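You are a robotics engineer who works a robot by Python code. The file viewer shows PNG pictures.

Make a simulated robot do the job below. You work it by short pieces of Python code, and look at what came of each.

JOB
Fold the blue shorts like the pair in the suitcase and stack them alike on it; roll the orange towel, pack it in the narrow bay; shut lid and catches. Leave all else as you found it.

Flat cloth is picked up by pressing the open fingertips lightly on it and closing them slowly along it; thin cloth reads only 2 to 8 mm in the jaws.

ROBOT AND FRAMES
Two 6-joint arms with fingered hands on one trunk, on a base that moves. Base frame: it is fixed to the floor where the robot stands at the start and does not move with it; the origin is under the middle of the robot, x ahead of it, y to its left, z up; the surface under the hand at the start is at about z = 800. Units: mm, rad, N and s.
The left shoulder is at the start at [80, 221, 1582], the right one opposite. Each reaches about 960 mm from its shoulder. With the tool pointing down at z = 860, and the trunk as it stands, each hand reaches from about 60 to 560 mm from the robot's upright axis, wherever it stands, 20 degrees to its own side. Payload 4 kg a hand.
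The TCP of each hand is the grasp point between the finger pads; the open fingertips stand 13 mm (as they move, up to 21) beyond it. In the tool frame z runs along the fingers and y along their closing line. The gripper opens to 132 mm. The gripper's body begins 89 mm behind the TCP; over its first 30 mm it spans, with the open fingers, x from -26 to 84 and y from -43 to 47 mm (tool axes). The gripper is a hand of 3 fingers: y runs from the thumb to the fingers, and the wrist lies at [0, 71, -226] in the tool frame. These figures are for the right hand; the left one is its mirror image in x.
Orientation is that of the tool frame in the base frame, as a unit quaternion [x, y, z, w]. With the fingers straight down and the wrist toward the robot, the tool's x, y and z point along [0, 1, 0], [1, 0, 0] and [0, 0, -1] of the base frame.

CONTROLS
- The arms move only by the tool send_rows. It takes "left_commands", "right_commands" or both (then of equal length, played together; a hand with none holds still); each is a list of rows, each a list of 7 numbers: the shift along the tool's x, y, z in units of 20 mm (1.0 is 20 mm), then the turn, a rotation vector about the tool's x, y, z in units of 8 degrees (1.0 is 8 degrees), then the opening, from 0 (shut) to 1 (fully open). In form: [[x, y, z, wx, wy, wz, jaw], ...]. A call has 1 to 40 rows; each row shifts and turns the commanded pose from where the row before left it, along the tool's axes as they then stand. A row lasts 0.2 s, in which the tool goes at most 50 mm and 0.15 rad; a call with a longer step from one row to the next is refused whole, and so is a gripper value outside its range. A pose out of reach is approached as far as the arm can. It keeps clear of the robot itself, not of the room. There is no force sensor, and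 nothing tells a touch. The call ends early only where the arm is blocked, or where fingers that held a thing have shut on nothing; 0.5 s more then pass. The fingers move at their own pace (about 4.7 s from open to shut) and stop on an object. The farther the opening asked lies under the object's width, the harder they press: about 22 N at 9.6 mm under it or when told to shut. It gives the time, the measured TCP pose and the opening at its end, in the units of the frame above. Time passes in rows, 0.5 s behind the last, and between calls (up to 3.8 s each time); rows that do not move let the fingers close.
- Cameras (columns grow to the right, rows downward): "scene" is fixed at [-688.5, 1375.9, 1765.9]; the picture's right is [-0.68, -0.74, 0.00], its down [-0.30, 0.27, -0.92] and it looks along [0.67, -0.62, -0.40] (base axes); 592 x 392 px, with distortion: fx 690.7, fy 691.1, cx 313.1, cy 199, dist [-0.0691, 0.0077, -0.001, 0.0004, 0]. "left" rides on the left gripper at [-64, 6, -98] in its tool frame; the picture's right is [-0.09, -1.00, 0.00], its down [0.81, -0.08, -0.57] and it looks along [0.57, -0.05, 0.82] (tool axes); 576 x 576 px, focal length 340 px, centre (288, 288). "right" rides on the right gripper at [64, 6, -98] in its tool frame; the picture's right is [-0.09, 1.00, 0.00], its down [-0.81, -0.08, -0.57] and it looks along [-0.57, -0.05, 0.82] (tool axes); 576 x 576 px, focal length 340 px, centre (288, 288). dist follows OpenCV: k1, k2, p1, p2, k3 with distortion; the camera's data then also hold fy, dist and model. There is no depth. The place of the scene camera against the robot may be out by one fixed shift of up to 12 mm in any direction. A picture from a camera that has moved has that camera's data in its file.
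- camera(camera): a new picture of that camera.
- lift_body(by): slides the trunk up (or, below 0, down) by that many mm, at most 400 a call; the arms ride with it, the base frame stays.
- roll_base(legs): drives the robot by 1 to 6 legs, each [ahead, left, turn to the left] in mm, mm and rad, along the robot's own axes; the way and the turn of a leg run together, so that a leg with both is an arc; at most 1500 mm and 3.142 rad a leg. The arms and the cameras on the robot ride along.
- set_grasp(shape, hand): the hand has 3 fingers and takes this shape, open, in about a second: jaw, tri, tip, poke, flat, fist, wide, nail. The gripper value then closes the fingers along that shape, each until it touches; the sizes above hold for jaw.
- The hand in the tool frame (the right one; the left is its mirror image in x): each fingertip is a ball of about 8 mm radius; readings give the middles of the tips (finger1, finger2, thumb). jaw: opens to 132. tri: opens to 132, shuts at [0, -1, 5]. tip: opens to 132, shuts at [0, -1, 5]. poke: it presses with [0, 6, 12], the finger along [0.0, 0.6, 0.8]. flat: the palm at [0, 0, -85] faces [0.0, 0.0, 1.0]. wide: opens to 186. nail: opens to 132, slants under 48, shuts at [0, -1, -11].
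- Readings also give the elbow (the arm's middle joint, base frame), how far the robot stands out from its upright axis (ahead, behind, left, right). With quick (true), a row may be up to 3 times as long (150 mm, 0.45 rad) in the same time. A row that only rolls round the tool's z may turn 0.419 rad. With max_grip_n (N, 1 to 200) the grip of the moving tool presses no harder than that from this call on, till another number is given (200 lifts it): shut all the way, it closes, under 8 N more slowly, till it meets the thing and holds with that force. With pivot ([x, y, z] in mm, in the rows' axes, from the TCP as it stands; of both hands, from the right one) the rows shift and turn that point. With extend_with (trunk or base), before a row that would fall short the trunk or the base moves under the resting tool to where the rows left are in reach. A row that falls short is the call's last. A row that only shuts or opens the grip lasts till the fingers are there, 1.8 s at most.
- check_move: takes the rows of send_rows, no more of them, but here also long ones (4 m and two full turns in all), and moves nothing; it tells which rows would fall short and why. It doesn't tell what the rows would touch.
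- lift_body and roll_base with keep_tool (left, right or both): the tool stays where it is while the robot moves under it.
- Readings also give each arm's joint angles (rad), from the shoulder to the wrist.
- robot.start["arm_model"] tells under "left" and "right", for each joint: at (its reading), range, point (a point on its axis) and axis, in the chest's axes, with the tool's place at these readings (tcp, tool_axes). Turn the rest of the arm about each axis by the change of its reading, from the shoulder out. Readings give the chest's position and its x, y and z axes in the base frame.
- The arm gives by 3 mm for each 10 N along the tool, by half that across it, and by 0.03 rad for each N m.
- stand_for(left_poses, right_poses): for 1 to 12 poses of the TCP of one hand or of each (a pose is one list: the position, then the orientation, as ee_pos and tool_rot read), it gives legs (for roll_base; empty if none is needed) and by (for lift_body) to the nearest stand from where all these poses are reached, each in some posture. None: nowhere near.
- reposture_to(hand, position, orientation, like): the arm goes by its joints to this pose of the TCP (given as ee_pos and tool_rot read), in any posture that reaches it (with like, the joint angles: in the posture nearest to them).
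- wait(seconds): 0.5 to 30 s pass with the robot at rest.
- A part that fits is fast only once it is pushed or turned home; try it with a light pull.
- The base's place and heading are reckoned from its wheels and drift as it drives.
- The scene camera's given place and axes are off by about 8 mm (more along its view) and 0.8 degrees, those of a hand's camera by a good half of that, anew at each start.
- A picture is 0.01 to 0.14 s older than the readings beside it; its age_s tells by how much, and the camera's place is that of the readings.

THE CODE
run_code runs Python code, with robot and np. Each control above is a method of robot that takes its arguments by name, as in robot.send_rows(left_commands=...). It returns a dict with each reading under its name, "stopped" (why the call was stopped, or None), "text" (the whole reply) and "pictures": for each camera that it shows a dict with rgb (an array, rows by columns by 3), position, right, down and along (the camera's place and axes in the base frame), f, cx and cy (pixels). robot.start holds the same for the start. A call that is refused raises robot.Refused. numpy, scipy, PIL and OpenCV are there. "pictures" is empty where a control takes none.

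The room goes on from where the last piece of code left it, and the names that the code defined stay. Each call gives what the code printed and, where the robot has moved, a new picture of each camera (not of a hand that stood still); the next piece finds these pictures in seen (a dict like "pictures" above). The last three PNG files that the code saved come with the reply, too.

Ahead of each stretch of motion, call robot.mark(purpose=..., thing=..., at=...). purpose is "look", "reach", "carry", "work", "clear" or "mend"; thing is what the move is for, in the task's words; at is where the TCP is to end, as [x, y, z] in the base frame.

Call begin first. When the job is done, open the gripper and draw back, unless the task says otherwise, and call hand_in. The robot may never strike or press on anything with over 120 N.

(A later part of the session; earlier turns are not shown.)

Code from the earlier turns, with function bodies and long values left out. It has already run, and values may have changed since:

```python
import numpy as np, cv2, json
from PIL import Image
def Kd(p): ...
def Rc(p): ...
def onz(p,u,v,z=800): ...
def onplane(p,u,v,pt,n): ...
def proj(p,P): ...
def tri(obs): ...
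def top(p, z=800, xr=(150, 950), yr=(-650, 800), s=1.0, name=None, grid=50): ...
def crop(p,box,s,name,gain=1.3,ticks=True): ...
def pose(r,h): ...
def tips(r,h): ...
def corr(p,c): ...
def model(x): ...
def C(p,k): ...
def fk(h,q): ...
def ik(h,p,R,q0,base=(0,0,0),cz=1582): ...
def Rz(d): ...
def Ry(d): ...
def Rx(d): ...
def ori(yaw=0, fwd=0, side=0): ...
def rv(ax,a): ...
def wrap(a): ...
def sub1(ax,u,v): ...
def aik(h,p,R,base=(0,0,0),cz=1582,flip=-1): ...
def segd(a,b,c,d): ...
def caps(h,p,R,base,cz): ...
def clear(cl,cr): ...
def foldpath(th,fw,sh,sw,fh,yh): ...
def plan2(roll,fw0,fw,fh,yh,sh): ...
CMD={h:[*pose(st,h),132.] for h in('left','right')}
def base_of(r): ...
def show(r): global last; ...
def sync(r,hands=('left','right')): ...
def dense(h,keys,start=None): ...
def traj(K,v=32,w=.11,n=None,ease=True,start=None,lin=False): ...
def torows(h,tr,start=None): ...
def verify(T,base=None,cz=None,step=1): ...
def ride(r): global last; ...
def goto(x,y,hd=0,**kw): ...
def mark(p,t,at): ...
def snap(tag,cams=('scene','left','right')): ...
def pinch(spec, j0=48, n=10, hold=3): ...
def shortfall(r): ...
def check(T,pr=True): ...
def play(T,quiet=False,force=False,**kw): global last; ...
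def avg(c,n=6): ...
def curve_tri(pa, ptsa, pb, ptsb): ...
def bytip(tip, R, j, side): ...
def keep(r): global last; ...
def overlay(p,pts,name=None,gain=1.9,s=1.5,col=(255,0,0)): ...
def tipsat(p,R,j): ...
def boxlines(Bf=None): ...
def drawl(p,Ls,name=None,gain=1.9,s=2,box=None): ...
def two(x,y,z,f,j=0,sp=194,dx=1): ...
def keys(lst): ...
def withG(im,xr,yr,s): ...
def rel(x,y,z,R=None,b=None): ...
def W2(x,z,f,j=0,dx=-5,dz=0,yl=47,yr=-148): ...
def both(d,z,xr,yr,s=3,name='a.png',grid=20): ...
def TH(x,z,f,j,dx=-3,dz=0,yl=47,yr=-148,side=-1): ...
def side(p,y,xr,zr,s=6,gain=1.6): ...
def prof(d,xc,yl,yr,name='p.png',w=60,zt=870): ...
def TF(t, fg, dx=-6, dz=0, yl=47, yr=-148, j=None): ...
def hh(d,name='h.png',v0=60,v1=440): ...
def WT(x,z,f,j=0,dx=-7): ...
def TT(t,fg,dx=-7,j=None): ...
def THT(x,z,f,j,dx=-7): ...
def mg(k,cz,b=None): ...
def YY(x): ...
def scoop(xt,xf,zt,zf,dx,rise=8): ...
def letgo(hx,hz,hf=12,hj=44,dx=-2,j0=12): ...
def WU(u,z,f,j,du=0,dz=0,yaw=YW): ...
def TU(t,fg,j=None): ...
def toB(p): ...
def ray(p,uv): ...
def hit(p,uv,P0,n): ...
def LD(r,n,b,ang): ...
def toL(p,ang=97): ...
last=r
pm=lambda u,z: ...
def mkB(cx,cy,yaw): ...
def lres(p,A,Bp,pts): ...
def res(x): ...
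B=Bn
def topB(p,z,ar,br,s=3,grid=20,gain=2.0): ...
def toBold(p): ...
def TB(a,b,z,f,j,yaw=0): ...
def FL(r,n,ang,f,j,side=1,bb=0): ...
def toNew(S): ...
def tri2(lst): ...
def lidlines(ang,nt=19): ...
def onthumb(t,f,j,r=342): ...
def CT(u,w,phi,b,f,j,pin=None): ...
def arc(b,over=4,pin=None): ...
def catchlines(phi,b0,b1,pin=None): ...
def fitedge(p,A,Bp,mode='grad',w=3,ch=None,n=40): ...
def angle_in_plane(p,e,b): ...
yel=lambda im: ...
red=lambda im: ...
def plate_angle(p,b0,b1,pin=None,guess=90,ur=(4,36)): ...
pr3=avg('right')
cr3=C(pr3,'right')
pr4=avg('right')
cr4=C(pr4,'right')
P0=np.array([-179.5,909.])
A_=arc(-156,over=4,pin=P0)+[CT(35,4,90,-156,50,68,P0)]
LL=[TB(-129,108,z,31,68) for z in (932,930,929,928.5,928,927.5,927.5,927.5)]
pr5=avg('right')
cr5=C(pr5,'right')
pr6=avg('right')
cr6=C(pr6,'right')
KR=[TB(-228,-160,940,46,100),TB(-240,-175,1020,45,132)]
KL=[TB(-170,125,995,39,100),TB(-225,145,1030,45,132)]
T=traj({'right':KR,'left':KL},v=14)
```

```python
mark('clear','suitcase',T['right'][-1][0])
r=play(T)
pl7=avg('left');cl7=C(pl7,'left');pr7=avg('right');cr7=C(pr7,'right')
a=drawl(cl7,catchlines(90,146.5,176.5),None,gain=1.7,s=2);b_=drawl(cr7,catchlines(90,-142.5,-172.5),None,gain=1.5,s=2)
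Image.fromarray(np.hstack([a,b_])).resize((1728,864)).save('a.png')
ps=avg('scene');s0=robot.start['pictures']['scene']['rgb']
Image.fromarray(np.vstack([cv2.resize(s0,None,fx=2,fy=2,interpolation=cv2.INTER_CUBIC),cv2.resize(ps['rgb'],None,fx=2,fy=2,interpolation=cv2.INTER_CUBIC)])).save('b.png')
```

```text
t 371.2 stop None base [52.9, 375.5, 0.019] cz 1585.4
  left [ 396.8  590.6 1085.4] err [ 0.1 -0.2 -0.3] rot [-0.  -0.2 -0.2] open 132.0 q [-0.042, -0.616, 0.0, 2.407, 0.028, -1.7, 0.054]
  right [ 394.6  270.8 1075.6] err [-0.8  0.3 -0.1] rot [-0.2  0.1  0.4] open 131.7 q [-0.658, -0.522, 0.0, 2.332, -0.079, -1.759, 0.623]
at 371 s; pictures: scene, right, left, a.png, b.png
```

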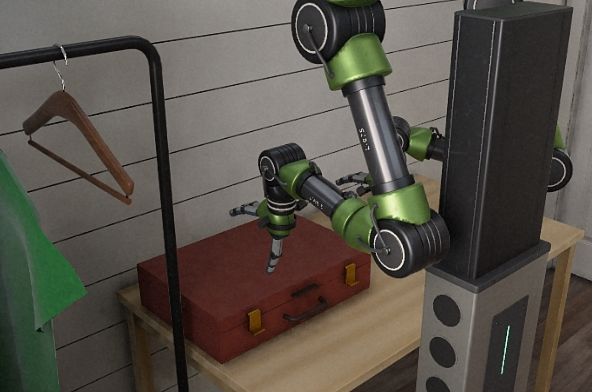

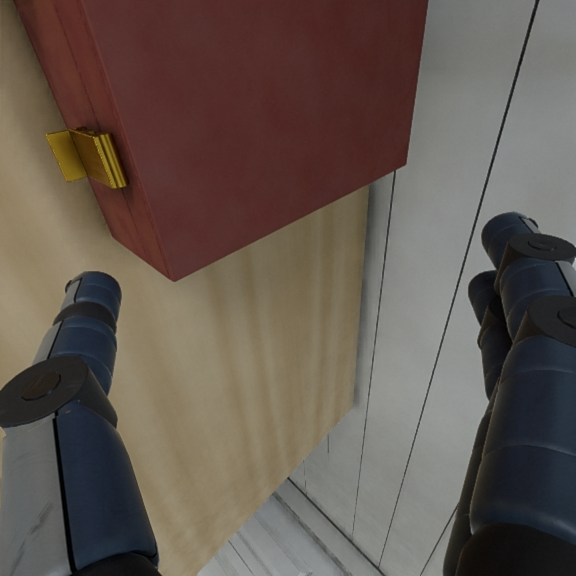

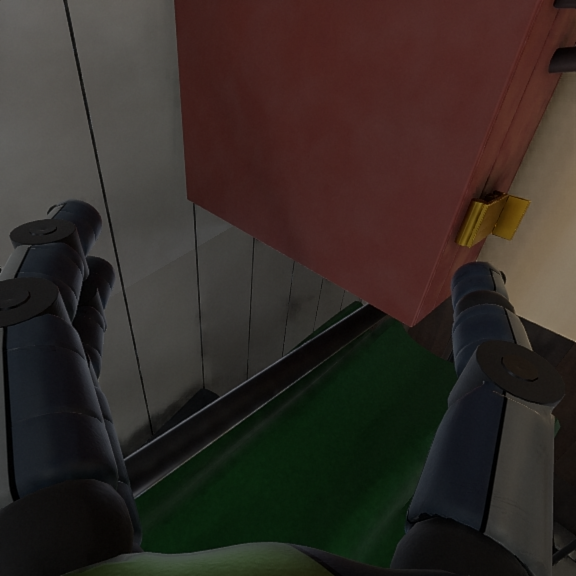

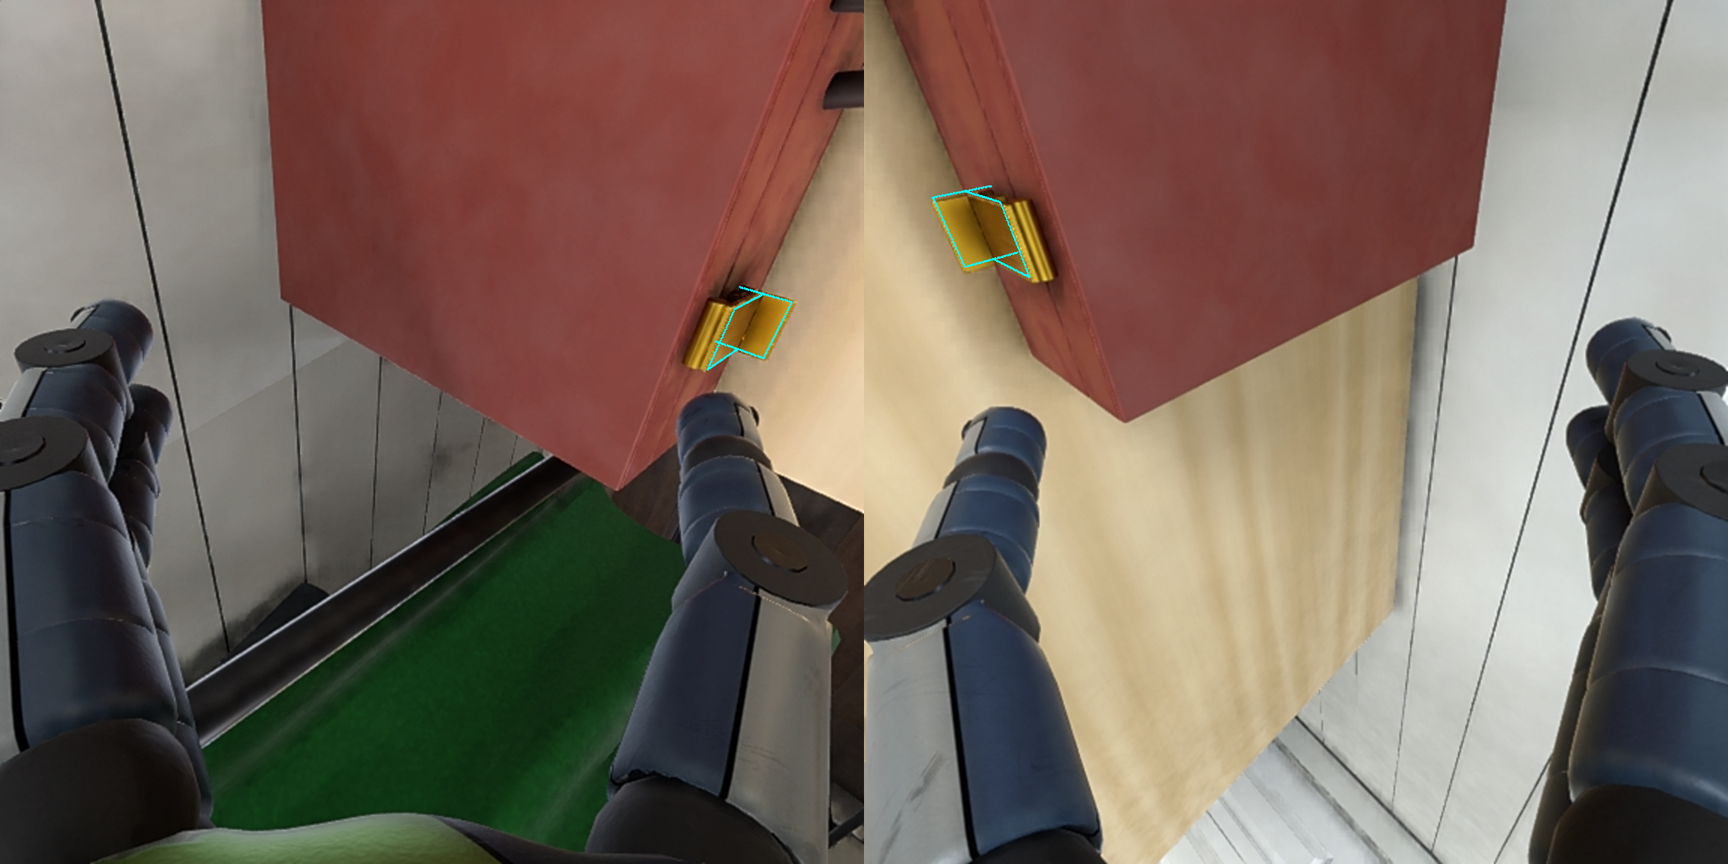

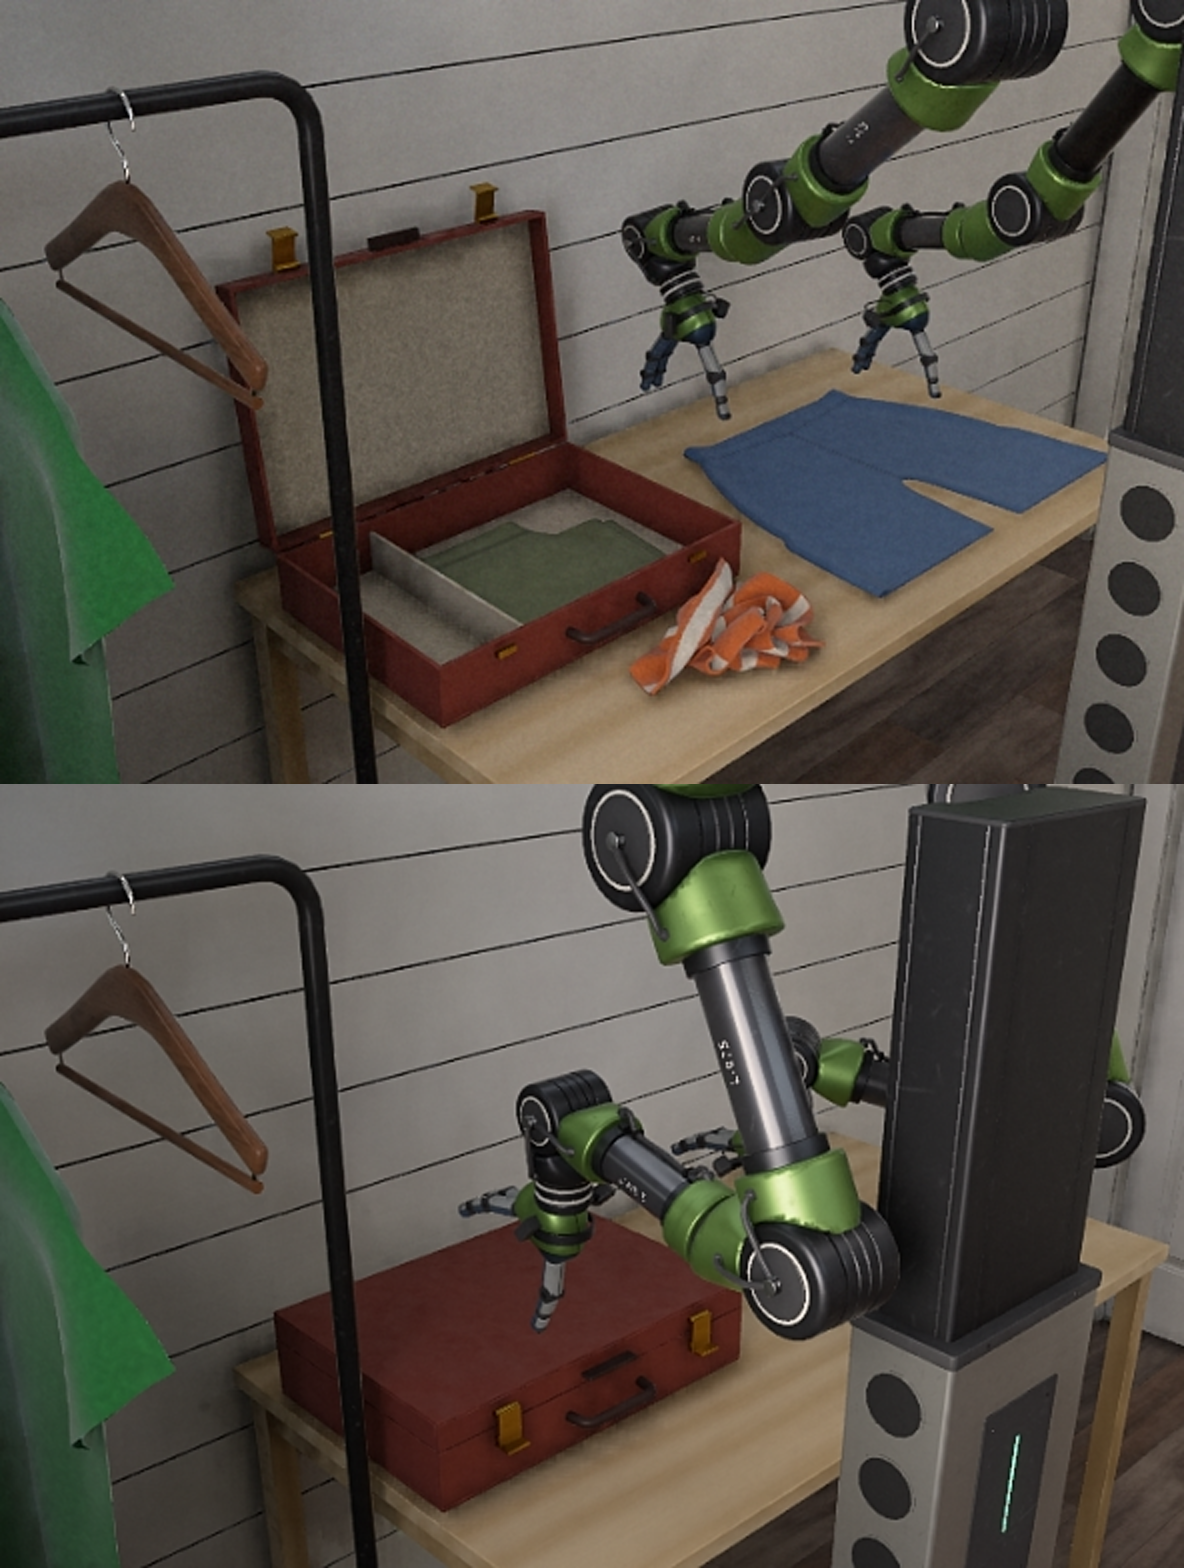

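Request:
hand_in()

```text
Handed in.
```

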